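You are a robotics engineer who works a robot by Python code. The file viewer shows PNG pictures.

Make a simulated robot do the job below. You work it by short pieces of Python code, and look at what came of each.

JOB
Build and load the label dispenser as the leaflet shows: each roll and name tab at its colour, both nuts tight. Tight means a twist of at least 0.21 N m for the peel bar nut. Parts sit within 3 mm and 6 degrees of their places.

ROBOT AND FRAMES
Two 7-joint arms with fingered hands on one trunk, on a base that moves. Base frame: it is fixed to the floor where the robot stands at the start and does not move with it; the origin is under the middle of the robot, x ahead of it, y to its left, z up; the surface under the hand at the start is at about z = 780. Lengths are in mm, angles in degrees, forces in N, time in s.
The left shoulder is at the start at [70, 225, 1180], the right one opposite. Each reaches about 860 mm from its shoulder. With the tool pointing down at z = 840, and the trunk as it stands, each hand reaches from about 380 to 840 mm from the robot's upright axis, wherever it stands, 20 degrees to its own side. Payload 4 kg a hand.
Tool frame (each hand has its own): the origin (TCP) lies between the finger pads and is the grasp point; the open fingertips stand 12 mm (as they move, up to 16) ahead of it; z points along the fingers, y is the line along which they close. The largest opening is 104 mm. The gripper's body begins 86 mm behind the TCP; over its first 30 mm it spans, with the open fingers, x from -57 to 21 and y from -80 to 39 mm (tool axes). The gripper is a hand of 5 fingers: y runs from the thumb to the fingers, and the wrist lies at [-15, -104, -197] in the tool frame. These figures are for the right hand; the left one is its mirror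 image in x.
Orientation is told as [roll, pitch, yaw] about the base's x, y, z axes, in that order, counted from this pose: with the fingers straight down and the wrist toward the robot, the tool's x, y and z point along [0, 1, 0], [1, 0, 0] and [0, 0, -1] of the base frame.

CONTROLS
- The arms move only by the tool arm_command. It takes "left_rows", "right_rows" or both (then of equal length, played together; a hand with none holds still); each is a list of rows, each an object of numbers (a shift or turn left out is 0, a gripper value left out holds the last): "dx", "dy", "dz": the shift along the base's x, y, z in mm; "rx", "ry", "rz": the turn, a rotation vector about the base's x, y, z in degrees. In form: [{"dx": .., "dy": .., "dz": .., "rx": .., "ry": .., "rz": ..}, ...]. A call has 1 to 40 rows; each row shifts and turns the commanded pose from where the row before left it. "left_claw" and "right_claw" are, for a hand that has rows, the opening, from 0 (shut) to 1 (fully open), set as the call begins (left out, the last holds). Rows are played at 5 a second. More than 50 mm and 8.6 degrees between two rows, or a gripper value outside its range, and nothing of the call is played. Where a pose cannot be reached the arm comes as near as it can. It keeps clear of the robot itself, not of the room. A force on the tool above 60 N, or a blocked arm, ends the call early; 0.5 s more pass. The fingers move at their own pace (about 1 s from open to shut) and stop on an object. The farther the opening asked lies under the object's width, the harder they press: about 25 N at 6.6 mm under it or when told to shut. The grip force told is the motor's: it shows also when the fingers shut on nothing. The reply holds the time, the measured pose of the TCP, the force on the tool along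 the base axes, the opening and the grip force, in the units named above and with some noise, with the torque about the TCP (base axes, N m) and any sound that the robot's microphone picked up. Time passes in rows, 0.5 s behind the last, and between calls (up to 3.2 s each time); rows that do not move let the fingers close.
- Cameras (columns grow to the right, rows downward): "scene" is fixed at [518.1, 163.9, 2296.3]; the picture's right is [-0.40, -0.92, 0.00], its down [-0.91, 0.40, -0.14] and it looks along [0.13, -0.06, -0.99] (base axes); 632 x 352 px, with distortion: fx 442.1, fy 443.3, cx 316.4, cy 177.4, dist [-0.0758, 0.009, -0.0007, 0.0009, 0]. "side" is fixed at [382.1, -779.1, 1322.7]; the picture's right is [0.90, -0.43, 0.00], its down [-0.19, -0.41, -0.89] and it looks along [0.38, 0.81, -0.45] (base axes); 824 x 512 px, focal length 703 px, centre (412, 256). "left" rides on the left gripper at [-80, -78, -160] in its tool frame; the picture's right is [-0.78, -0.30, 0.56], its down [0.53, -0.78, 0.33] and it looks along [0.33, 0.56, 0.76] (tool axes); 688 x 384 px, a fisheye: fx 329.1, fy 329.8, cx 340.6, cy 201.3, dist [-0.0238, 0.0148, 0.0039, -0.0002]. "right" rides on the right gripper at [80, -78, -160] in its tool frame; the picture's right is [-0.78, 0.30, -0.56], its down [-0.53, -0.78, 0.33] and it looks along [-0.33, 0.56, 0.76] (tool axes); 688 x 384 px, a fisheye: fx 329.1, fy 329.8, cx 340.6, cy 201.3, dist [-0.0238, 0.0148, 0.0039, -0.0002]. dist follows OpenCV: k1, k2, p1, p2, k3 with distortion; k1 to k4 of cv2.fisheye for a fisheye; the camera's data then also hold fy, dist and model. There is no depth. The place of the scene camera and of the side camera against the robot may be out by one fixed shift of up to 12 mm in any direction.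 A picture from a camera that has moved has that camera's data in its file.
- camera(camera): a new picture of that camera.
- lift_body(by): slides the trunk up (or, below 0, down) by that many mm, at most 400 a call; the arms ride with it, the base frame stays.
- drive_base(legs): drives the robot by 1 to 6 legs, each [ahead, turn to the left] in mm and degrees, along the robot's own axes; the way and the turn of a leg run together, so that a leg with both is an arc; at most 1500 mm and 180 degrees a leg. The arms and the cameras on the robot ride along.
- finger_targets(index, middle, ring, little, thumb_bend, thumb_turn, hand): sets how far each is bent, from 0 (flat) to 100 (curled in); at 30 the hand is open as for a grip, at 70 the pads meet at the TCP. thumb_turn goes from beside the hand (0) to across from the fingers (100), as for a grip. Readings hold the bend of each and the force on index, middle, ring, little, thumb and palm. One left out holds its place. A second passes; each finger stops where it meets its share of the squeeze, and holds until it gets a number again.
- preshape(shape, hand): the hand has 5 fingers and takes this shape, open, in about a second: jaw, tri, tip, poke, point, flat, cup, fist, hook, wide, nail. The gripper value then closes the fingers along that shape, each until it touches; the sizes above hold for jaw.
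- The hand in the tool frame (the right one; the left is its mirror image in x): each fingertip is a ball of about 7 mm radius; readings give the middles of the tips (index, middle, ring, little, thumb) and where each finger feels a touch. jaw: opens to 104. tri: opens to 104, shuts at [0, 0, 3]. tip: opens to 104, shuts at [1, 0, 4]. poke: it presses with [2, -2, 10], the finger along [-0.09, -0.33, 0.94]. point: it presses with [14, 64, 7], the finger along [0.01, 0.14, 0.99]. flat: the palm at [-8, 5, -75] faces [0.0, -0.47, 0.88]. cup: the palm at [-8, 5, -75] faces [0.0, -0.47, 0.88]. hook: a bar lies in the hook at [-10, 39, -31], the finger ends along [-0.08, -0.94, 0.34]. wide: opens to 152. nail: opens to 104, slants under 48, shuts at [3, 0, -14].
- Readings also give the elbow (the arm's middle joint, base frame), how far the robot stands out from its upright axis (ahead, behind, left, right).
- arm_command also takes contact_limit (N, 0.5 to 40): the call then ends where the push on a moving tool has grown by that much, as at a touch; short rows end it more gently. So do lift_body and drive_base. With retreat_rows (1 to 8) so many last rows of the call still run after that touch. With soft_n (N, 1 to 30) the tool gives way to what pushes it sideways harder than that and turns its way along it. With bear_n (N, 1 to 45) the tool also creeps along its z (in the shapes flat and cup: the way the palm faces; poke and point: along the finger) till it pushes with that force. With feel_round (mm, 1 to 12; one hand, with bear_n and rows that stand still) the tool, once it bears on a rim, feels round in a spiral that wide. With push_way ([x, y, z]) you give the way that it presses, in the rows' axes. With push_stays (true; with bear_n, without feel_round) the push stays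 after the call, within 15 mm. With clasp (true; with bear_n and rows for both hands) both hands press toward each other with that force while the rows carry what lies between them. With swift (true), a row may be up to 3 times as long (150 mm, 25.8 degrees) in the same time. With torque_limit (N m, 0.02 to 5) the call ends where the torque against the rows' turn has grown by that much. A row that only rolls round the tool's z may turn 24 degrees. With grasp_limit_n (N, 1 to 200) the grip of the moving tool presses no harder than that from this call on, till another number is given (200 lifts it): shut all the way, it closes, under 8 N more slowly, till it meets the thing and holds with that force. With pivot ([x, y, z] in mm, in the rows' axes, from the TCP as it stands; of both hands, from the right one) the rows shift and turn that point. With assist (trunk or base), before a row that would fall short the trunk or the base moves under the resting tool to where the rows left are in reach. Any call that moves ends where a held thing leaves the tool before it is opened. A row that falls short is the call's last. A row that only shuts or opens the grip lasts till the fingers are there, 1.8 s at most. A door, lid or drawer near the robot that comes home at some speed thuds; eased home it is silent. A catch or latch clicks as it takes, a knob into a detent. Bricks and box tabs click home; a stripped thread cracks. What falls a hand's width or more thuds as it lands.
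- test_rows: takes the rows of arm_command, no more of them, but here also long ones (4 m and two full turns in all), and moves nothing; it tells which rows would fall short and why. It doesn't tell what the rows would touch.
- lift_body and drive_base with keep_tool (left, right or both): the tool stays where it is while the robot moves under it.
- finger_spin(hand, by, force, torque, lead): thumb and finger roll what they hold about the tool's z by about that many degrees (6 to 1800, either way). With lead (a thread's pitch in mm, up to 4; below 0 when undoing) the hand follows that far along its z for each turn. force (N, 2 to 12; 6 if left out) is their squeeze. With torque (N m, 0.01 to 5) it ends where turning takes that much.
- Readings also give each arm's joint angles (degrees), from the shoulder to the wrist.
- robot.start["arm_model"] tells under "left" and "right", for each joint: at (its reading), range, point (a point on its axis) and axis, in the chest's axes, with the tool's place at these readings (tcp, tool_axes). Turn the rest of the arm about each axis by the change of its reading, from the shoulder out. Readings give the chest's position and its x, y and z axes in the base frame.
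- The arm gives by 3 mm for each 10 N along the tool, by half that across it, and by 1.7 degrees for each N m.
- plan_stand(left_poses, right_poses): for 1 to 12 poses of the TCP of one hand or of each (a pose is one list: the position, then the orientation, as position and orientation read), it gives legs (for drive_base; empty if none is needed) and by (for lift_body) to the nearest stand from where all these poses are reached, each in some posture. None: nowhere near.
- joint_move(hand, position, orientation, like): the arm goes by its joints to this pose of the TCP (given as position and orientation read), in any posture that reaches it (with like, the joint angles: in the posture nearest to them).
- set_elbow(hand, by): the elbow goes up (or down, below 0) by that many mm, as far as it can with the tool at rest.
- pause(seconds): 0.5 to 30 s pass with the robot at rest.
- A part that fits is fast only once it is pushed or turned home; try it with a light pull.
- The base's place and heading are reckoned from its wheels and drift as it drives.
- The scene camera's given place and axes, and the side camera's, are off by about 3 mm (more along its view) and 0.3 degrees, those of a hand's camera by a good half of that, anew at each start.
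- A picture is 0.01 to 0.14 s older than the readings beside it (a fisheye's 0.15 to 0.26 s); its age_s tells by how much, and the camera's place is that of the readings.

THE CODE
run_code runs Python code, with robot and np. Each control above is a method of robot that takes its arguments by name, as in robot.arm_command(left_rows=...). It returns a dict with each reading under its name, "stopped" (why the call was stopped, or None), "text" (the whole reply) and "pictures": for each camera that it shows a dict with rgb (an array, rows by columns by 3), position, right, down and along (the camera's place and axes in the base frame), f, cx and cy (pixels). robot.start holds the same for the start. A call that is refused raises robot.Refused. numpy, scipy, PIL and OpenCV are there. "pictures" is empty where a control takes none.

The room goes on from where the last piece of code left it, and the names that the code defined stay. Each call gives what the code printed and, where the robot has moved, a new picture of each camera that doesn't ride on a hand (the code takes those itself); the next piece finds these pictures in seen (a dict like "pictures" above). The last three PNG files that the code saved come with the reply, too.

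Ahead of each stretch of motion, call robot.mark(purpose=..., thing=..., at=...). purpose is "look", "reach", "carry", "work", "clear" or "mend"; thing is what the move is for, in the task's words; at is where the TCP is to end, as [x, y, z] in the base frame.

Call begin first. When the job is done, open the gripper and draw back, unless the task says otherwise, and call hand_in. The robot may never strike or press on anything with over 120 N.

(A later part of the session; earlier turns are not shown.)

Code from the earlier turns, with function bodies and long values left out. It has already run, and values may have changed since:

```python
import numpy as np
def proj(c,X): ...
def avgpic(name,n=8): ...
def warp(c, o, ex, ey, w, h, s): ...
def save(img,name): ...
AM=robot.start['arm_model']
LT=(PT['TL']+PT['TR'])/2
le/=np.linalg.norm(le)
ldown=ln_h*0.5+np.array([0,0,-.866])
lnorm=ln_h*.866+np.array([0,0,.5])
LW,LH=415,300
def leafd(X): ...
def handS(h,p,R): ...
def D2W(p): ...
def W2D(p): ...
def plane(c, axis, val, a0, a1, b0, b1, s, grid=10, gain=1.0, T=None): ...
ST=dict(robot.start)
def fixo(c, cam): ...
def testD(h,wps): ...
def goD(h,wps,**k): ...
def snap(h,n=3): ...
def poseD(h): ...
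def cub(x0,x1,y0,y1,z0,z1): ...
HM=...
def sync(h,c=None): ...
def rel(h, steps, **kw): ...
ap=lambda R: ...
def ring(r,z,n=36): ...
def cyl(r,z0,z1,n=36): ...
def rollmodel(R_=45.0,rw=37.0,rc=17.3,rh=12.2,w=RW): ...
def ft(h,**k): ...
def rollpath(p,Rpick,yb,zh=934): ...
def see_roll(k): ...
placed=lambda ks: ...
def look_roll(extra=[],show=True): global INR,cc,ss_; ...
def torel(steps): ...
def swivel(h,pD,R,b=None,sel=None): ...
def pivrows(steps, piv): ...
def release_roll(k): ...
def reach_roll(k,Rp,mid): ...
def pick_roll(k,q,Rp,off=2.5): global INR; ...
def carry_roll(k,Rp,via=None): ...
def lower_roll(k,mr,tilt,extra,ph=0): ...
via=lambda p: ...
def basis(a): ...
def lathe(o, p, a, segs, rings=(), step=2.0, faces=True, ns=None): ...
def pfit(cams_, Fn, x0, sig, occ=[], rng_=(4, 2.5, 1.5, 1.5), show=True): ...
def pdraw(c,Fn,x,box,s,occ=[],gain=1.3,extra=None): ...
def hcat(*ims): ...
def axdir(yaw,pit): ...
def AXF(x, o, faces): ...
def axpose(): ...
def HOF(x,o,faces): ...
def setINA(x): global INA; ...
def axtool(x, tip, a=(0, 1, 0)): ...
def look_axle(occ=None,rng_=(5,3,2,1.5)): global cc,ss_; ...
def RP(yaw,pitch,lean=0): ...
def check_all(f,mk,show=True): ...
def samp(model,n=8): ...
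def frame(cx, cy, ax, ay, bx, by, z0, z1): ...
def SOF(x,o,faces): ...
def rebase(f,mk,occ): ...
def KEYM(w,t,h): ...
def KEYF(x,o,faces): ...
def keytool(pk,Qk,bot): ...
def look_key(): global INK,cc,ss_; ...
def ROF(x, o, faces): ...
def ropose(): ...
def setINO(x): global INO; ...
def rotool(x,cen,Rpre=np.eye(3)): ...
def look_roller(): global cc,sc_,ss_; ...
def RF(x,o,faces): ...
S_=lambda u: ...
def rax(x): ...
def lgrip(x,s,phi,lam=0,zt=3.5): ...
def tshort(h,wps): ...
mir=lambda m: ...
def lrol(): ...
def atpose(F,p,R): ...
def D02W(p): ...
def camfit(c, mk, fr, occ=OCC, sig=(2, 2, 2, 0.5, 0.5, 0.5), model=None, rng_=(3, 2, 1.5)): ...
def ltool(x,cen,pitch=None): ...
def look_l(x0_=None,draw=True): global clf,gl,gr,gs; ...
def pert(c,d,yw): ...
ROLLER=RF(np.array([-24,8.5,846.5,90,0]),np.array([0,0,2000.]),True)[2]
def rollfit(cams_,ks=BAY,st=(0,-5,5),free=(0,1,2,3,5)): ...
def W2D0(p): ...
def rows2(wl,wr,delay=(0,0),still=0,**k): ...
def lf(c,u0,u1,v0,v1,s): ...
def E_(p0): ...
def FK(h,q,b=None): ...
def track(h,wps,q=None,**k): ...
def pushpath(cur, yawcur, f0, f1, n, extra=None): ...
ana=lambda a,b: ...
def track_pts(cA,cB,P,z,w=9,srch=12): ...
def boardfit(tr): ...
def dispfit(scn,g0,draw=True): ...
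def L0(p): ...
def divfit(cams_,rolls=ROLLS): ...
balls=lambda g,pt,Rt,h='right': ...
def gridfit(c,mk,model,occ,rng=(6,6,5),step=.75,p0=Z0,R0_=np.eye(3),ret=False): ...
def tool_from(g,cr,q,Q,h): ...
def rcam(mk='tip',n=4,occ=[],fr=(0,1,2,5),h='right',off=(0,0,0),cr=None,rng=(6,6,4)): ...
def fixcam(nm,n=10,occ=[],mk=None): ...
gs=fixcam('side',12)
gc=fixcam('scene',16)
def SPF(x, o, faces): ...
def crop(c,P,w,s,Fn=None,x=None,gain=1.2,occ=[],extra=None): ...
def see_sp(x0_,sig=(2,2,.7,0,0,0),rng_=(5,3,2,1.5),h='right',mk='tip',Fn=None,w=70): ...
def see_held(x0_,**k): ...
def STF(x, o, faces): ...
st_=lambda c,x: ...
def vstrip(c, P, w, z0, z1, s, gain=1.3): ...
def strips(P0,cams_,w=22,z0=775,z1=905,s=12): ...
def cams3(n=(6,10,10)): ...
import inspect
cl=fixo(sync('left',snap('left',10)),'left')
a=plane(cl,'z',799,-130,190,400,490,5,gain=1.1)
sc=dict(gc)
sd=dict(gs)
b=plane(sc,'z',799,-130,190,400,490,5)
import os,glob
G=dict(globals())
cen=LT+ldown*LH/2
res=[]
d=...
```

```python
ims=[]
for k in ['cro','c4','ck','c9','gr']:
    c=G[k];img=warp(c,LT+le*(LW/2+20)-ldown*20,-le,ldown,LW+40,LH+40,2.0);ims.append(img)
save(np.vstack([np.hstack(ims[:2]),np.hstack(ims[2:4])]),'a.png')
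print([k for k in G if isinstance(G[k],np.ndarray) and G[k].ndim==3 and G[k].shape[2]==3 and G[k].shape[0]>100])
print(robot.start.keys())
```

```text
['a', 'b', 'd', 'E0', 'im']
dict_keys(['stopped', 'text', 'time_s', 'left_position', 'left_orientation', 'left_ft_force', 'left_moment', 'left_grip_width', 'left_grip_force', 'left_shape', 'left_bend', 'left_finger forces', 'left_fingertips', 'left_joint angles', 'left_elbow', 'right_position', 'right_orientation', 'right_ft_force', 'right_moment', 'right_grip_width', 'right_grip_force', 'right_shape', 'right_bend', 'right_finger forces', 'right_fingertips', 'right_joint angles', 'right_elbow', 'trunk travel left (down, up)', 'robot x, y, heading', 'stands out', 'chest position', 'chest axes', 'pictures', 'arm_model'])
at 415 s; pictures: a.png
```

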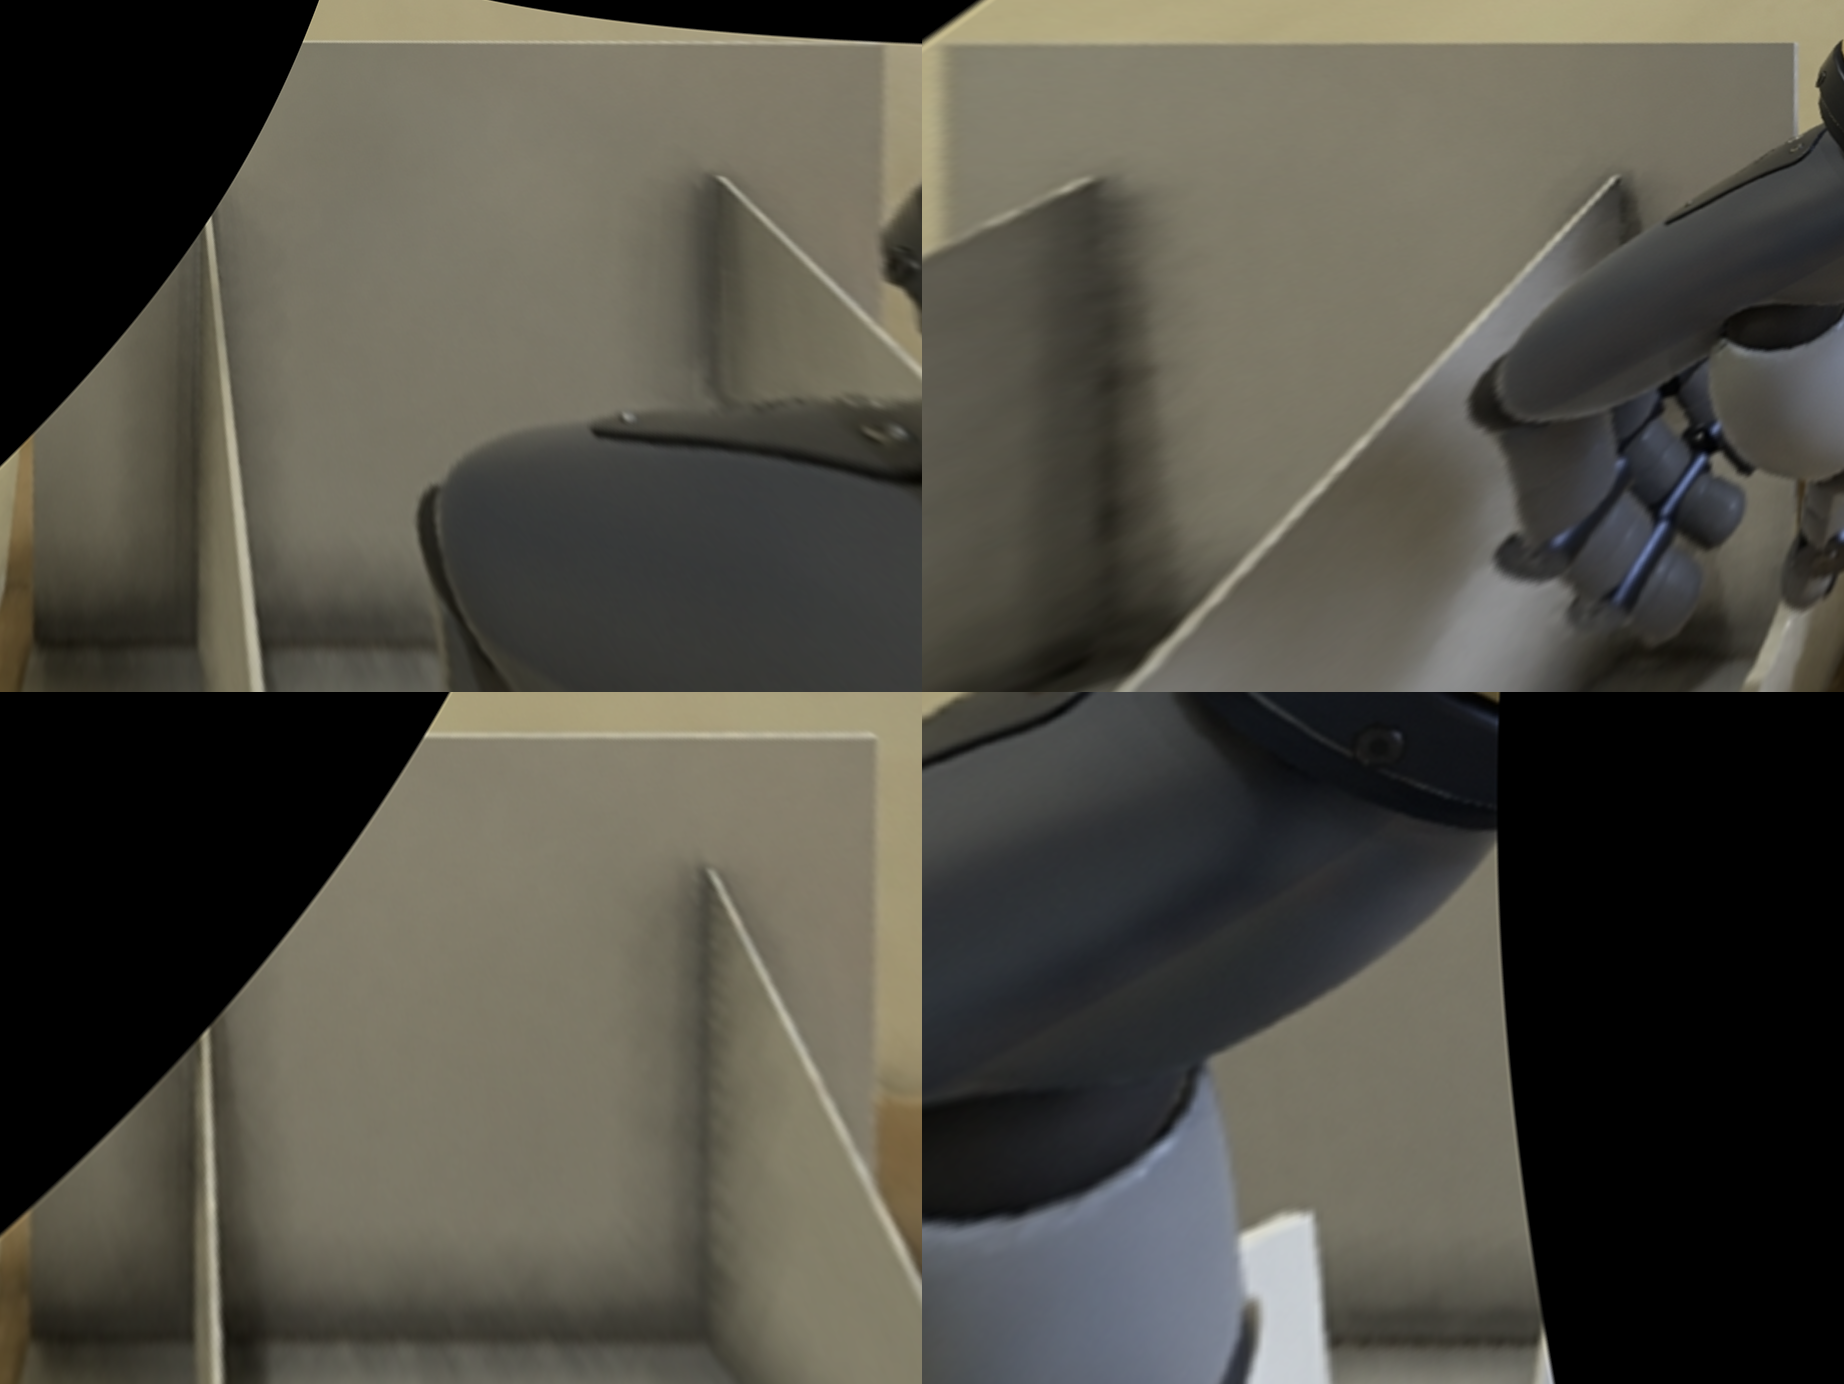

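```python
ims=[]
for k in ['cA','cB']:
    c=G[k];img=warp(c,LT-le*(LW/2+5)-ldown*5,le,ldown,LW+10,LH+10,3.0);ims.append(img)
save(np.vstack(ims),'a.png')
```

```text
at 415 s; pictures: a.png
```

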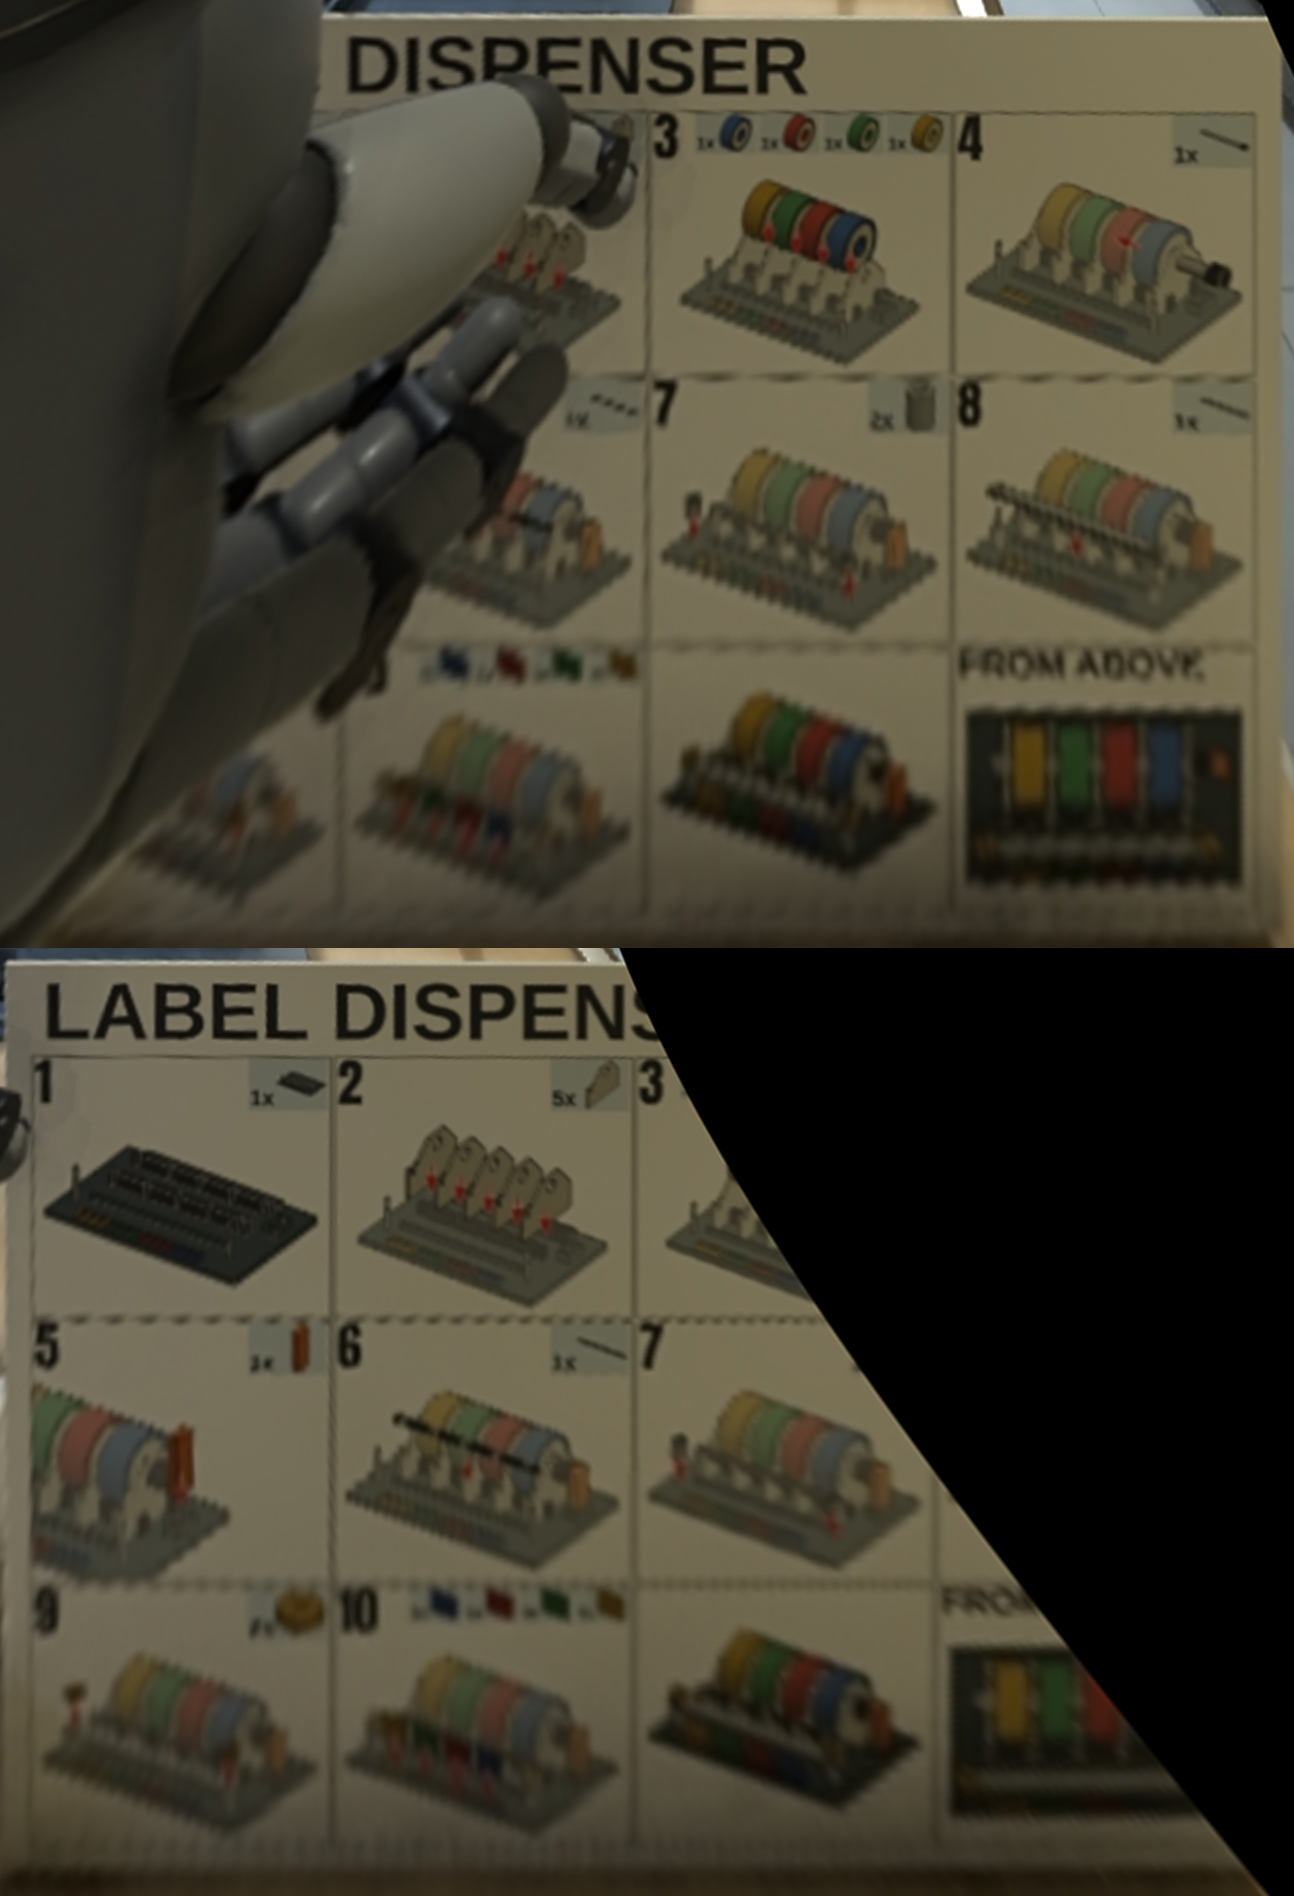

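```python
print(np.array(AM['right']['range']).T);print(np.array(AM['left']['range']).T)
nR=L0([207,-132,806])+[-4,-5,0];print(nR)
wp=[([-52,-121,890],RP(-25,0)),([-10,-165,925],RP(-25,0)),([110,-150,915],RP(-25,0)),([nR[0],nR[1],850],RP(-25,0))]
np.set_printoptions(suppress=True,precision=1)
print(track('right',wp)[::2].round(0));testD('right',wp)
for y in (-25,-45,-65,-85):
    w_=[([-52,-121,890],RP(-25,0)),([-56,-118,855],RP(y,0))]
    print(y,track('right',w_)[-1].round(0))
np.set_printoptions(suppress=True,precision=2)
```

```text
[[ -66.  -23. -147.    2. -164. -115. -172.]
 [ 170.  147.  147.  144.  164.  115.  172.]]
[[ -66.  -23. -147.    2. -164. -115. -172.]
 [ 170.  147.  147.  144.  164.  115.  172.]]
[ 201.64 -108.76  806.  ]
[[ 12.  30. -61. 110. -11. -83.  82.]
 [ 15.  32. -56. 118.  -5. -90.  76.]
 [ 23.  31. -52. 111.   2. -88.  71.]
 [ 31.  23. -52.  95.   4. -82.  67.]
 [ 37.  13. -53.  74.   2. -72.  66.]
 [ 41.   4. -53.  55.   1. -63.  66.]]
every row is in reach
-25 [ 12.  29. -60. 112. -12. -85.  81.]
-45 [ 11.  21. -57. 108. -17. -98.  92.]
-65 [  12.   14.  -54.  102.  -18. -109.  105.]
-85 [   7.    2.  -42.   95.  -28. -115.  109.]
at 415 s; pictures: scene, side
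```

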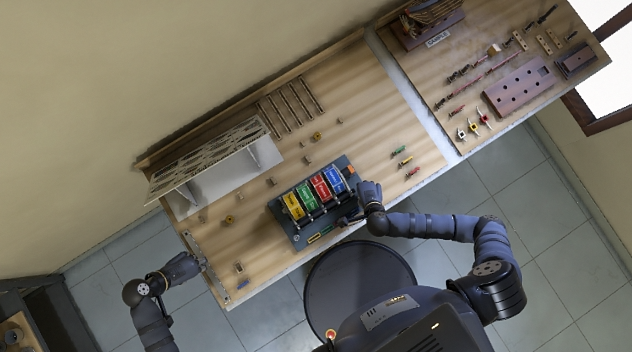

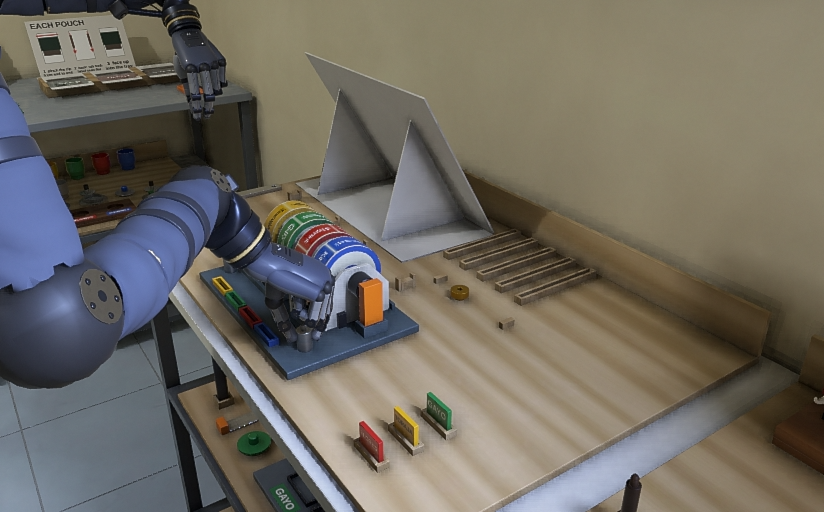

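```python
robot.mark(purpose="clear",thing="spacer on the right stud",at=[float(a) for a in D2W([-52,-122,880])])
r=rel('right',[(0,0,0),(0,0,0),(0,0,6),(0,0,18),(0,-1,26)],claw=0.3)
robot.mark(purpose="reach",thing="right nut",at=[float(a) for a in D2W([nR[0],nR[1],804])])
wp=[([-45,-135,905],RP(-25,0)),([-10,-165,925],RP(-25,0)),([110,-150,915],RP(-25,0)),([nR[0],nR[1],845],RP(-25,0))]
r=goD('right',wp,claw=0.44,still=1)
cr=fixo(sync('right',snap('right',8)),'right');CRN0=cr
sd=dict(gs);sd['rgb']=avgpic('side',10)['rgb']
save(hcat(crop(cr,nR,70,7),crop(sd,nR,35,14)),'a.png')
save(hcat(plane(sd,'z',799,-130,190,400,490,5),vstrip(sd,np.array([-56,-118.3]),22,775,905,12)[0]),'b.png')
```

```text
t 417.7 right D [ -52.23 -123.15  877.4 ] ori [  0.2    0.1  -25.02] F [-0.33 -0.15 -0.2 ] M [ 0.    0.02 -0.01] w 31.2 gf 0.0 ff [0.0, 0.0, 0.1, 0.1, 0.0, 0.0] 
   q [13.6, 30.9, -59.7, 116.3, -9.2, -88.5, 79.8] elb [331.8, -298.1, 1068.9] stopped None
t 420.4 right D [ 202.68 -107.79  846.3 ] ori [  0.1    0.1  -24.92] F [-0.17  0.23 -0.3 ] M [-0.03  0.01 -0.02] w 44.6 gf 0.1 ff [0.0, 0.0, 0.1, 0.0, 0.1, 0.0] 
   q [42.1, 4.7, -54.9, 54.1, 2.3, -62.3, 67.0] elb [478.3, -160.8, 1109.9] stopped None
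at 420 s; pictures: scene, side, a.png, b.png
```

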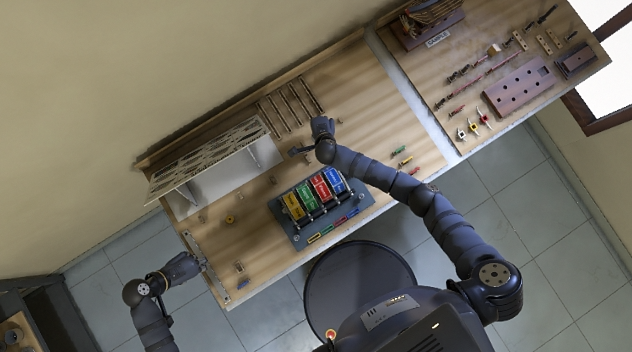

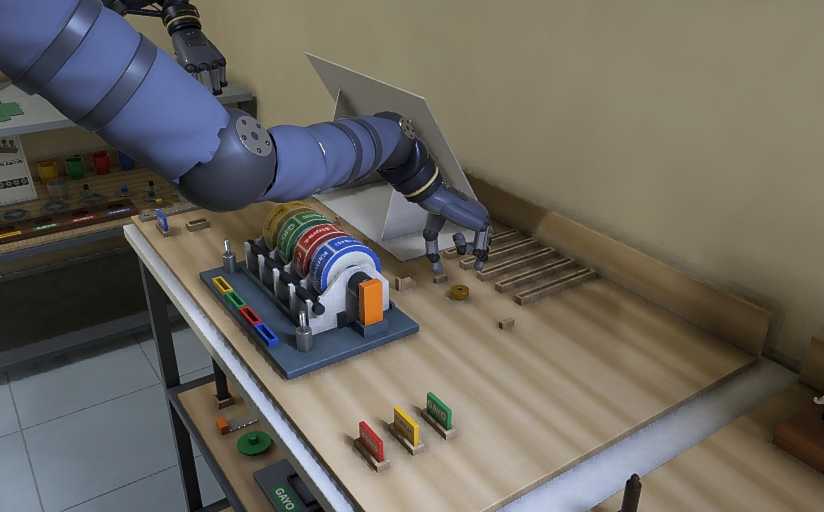

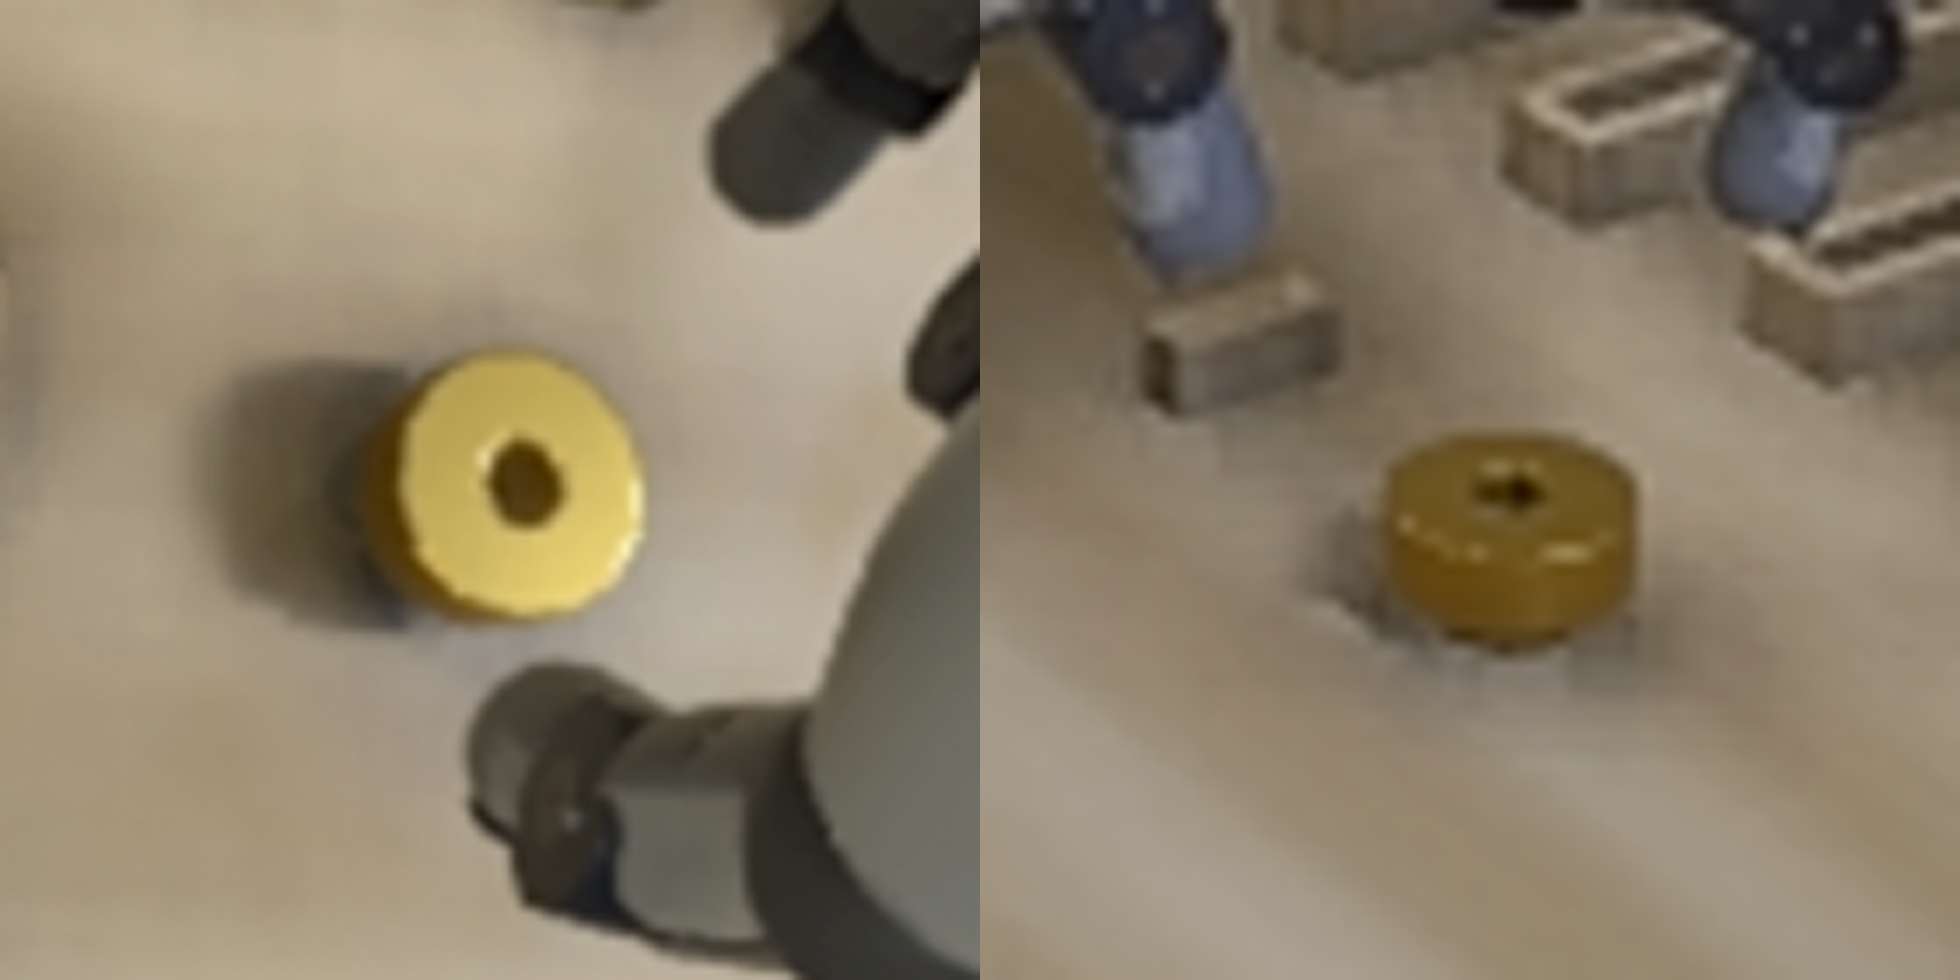

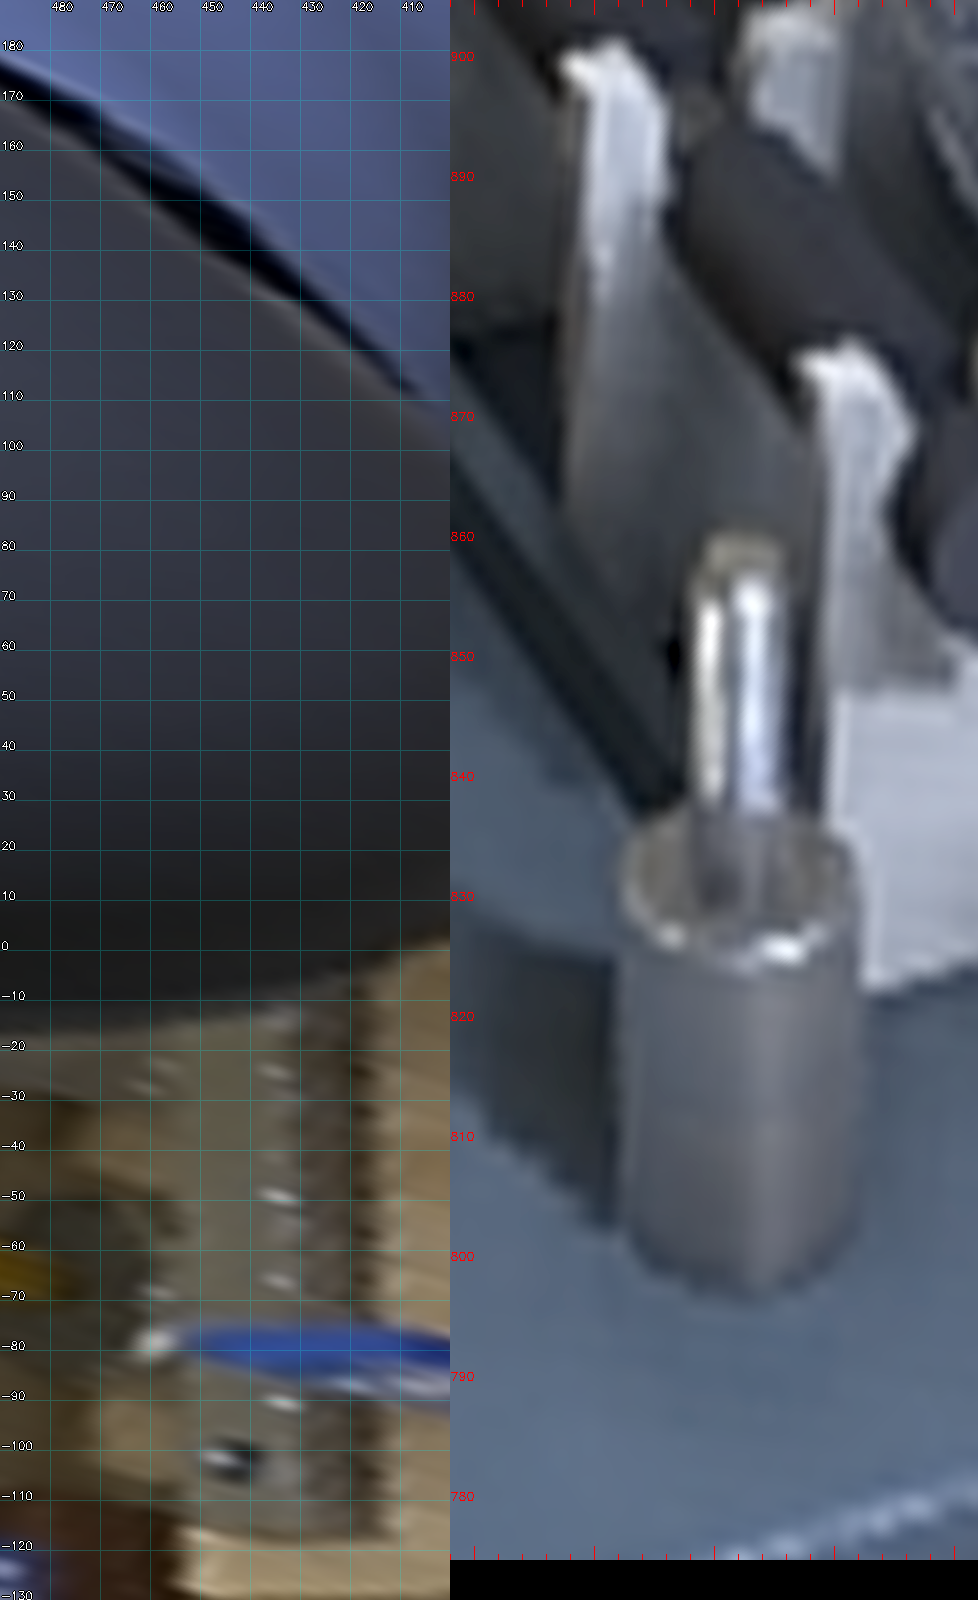

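```python
def NF(x,o,faces):
    # centre of the top (3), r, height of the disc, bore r, tilt x, tilt y
    a=np.array([np.radians(x[6]),np.radians(x[7]),1.]) if len(x)>6 else np.array([0,0,1.])
    return lathe(o,x[:3],a,[(-x[4],0,x[3],x[3],5)],[(0,x[3],40),(-x[4],x[3],40),(0,x[5],16)],faces=faces)
x1=pfit([(cr,HM['tip'],1)],NF,[nR[0],nR[1],806,14,10,4.2],(4,4,0,2,2,1),rng_=(6,4,2,1.5))
x2=pfit([(sd,None,1)],NF,[nR[0],nR[1],806,14,10,4.2],(4,4,0,2,2,0),rng_=(4,2.5,1.5,1.5))
x3=pfit([(cr,HM['tip'],1),(sd,None,1)],NF,x1,(4,4,3,2,2,1),rng_=(3,2,1.5))
p,R=poseD('right');print(p,R.T@(x1[:3]-p),R.T@(x3[:3]-p),ST['right_fingertips'])
save(hcat(crop(cr,nR,50,10,NF,x1),crop(sd,nR,25,20,NF,x2)),'a.png')
```

```text
pfit [ 202.51 -112.06  806.     13.31   21.99    4.32] n [84] mad 0.36
pfit [ 203.76 -111.55  806.     13.75   10.52    4.2 ] n [86] mad 0.18
pfit [ 202.56 -111.9   806.43   13.4    20.43    4.25] n [84, 84] mad 0.36
[ 200.49 -107.65  846.61] [-3.24  3.75 40.6 ] [-3.07  3.72 40.17] [[0.3, 30.0, 3.7], [-9.7, -4.4, -47.0], [-24.9, -6.7, -55.9], [-36.8, -7.5, -61.8], [0.7, -30.1, 2.9]]
at 420 s; pictures: a.png
```

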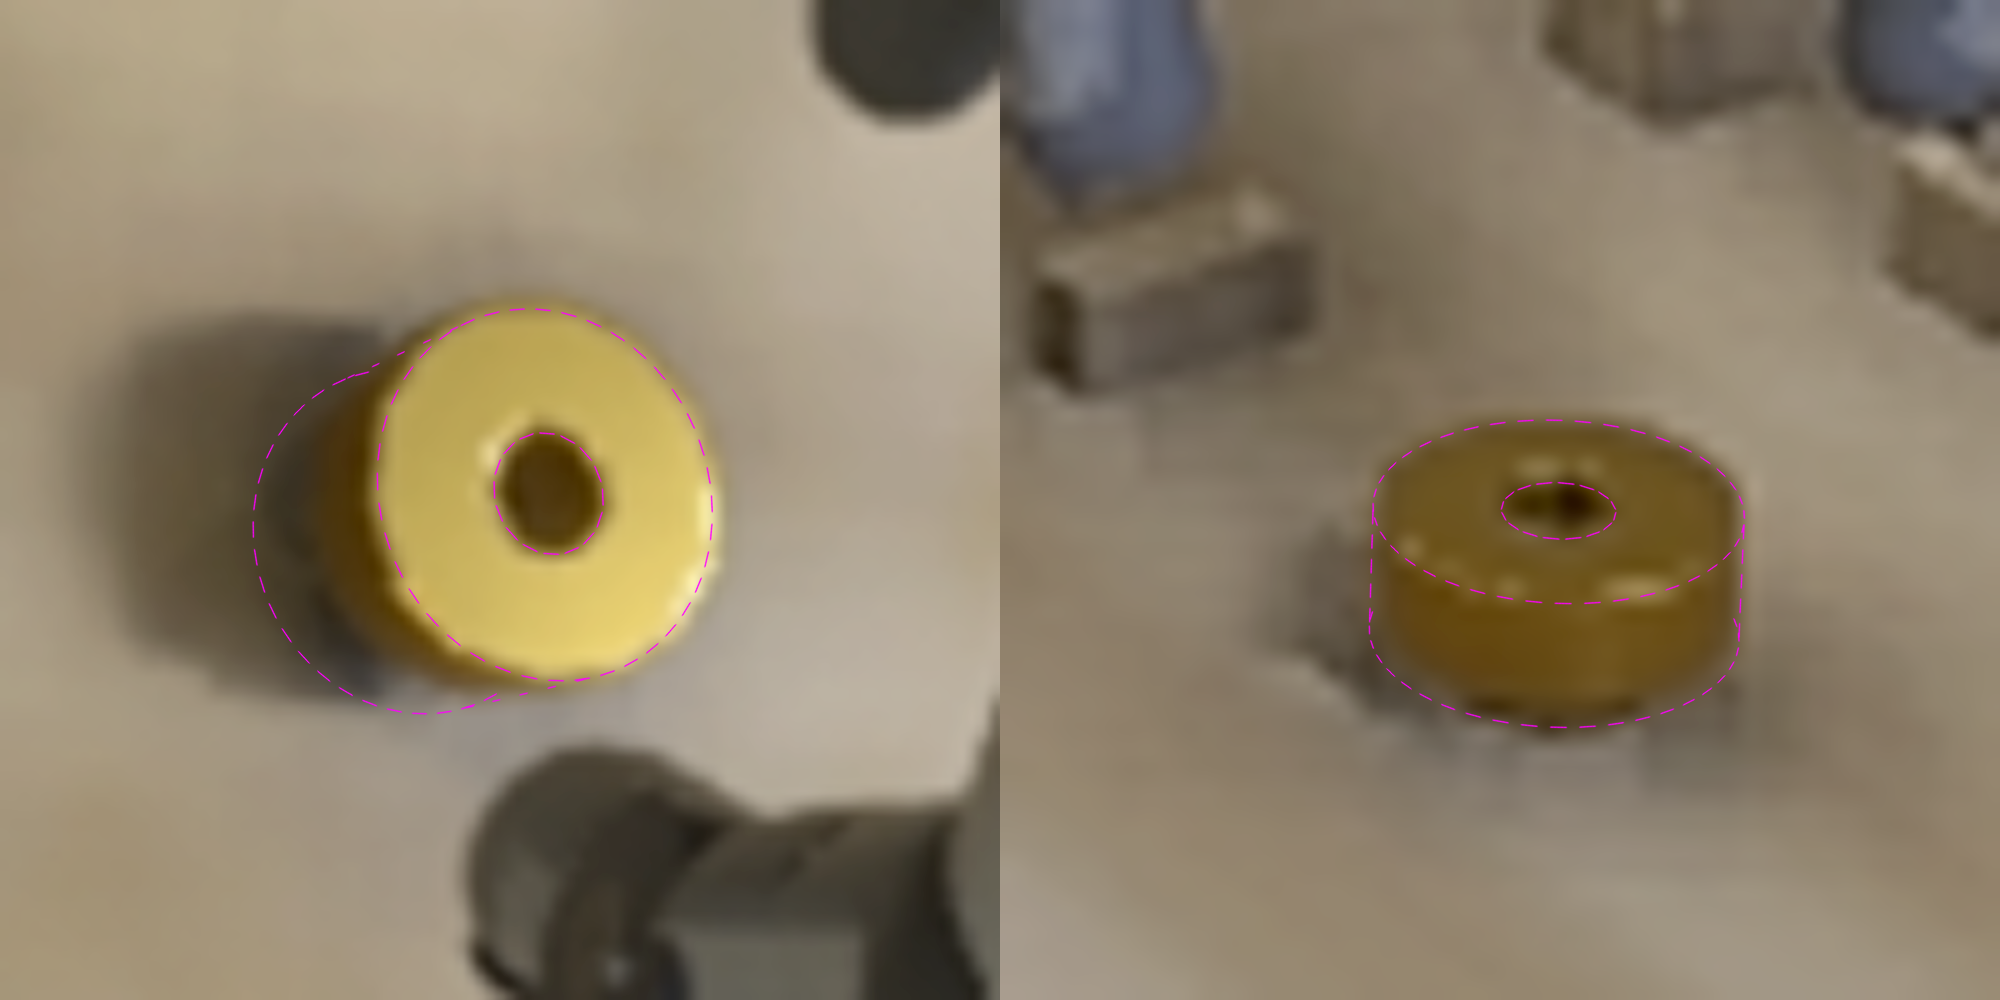

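```python
d=R@np.array([-3.6,3.7,41.7]);print(d)
r=rel('right',[(d[0]*.7,d[1]*.7,-14),(d[0]*.3,d[1]*.3,-16),(0,0,-8),(0,0,d[2]+38),(0,0,0)])
xn=see_sp([202.6,-111.9,806.4,13.6,10,4.3],sig=(2,2,.7,0,0,0),Fn=NF,rng_=(4,2.5,1.5,1.5))
```

```text
[  1.82  -4.72 -41.71]
t 421.5 right D [ 202.92 -111.67  804.3 ] ori [  0.2    0.1  -24.92] F [ 1.13  0.14 -1.1 ] M [-0.03  0.03  0.04] w 44.6 gf 0.0 ff [0.2, 0.0, 0.1, 0.0, 0.0, 0.0] 
   q [42.1, 1.2, -55.2, 42.4, 0.1, -53.4, 68.7] elb [478.7, -137.0, 1112.8] stopped None
pfit [ 202.93 -109.86  806.38   13.6    10.      4.3 ] n [87] mad 0.28
in tool frame [ 2.8 -0.6 -2.6] tips [0.3, 30.0, 3.7] [0.7, -30.1, 2.9]
at 422 s; pictures: scene, side, a.png
```

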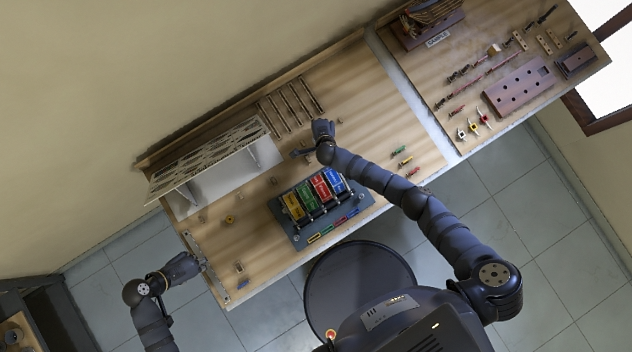

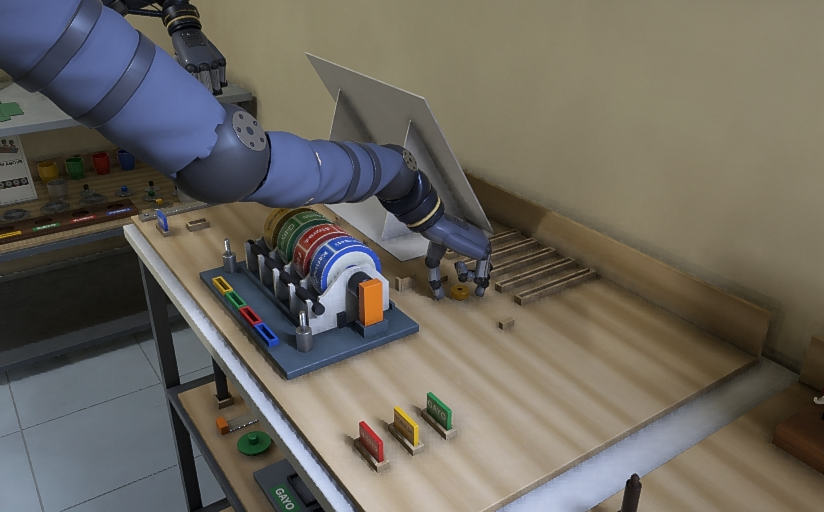

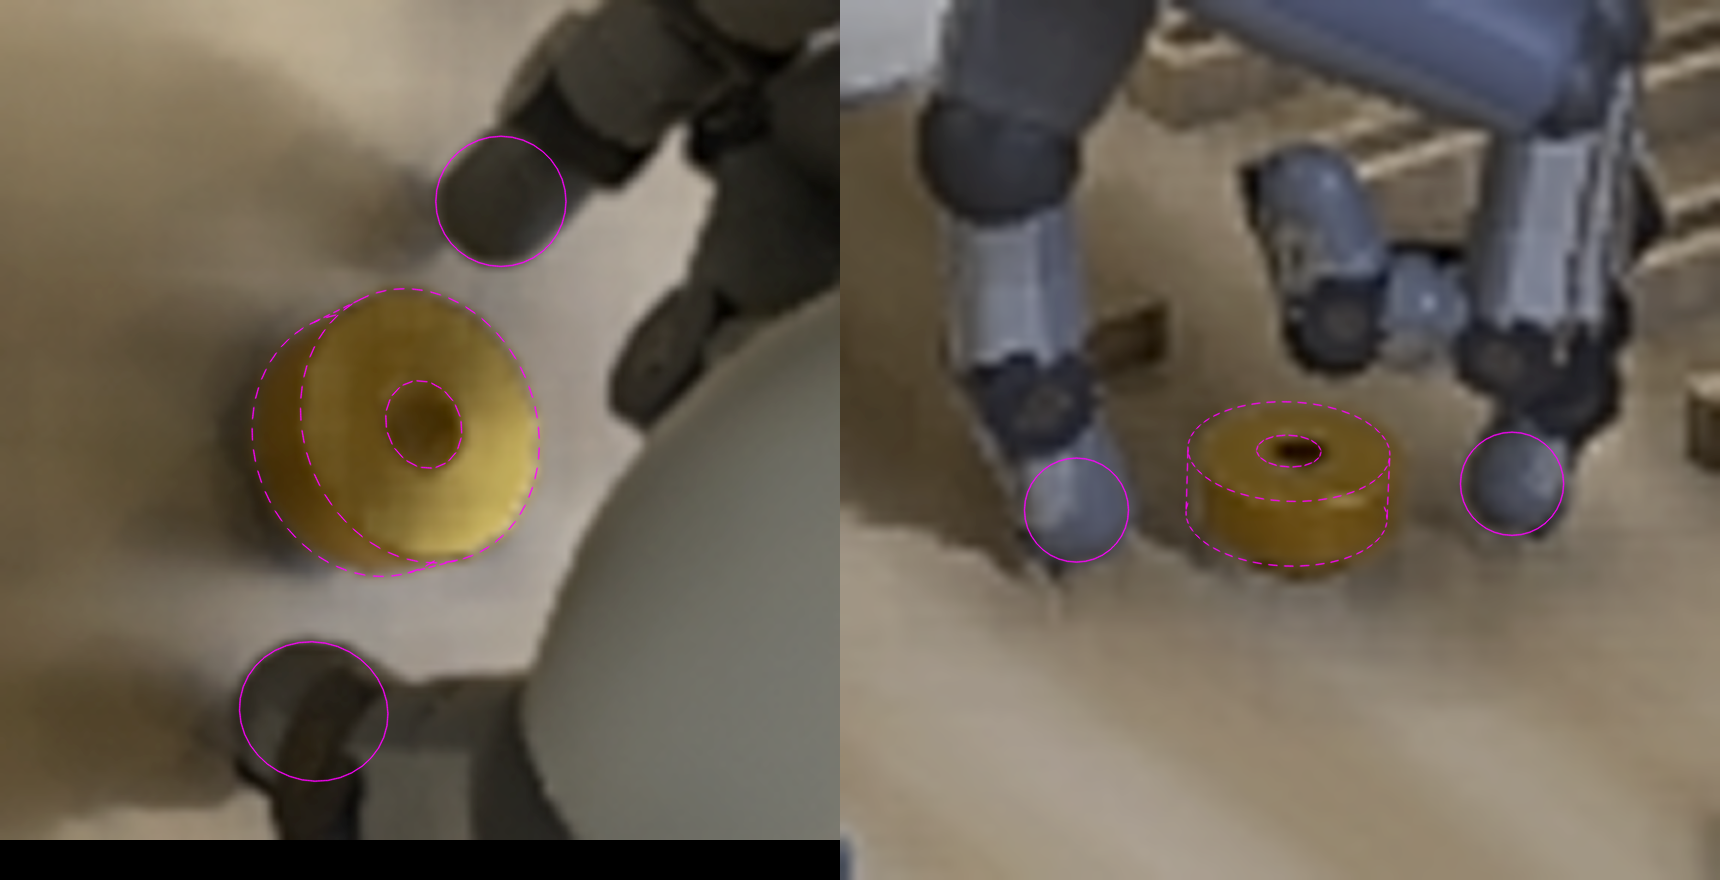

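```python
r=rel('right',[(0.7,1.7,0.5),(0,0,0),(0,0,0),(0,0,0),(0,0,0),(0,0,0)],claw=0,grasp_limit_n=8)
xn=see_sp([202.9,-110.5,806.4,13.6,10,4.3],sig=(2,2,.7,0,0,0),Fn=NF,rng_=(4,2.5,1.5,1.5));print(ST.get('right_touch'))
```

```text
t 423.2 right D [ 203.36 -109.31  804.8 ] ori [  0.1    0.1  -25.02] F [-0.7  -0.61  0.6 ] M [-0.02 -0.03  0.02] w 20.8 gf 8.0 ff [8.2, 0.1, 0.1, 0.0, 7.1, 0.1] 
   q [42.1, 1.0, -55.3, 42.3, -0.1, -53.5, 68.8] elb [478.0, -135.5, 1111.4] stopped None
pfit [ 201.3  -109.78  806.45   13.6    10.      4.3 ] n [79] mad 0.39
in tool frame [-0.6 -1.4 -2.5] tips [1.3, 17.5, 3.4] [0.6, -19.9, 3.5]
[[1.7, 12.9, 4.5], None, None, None, [-0.8, -14.6, 2.9]]
at 423 s; pictures: scene, side, a.png
```

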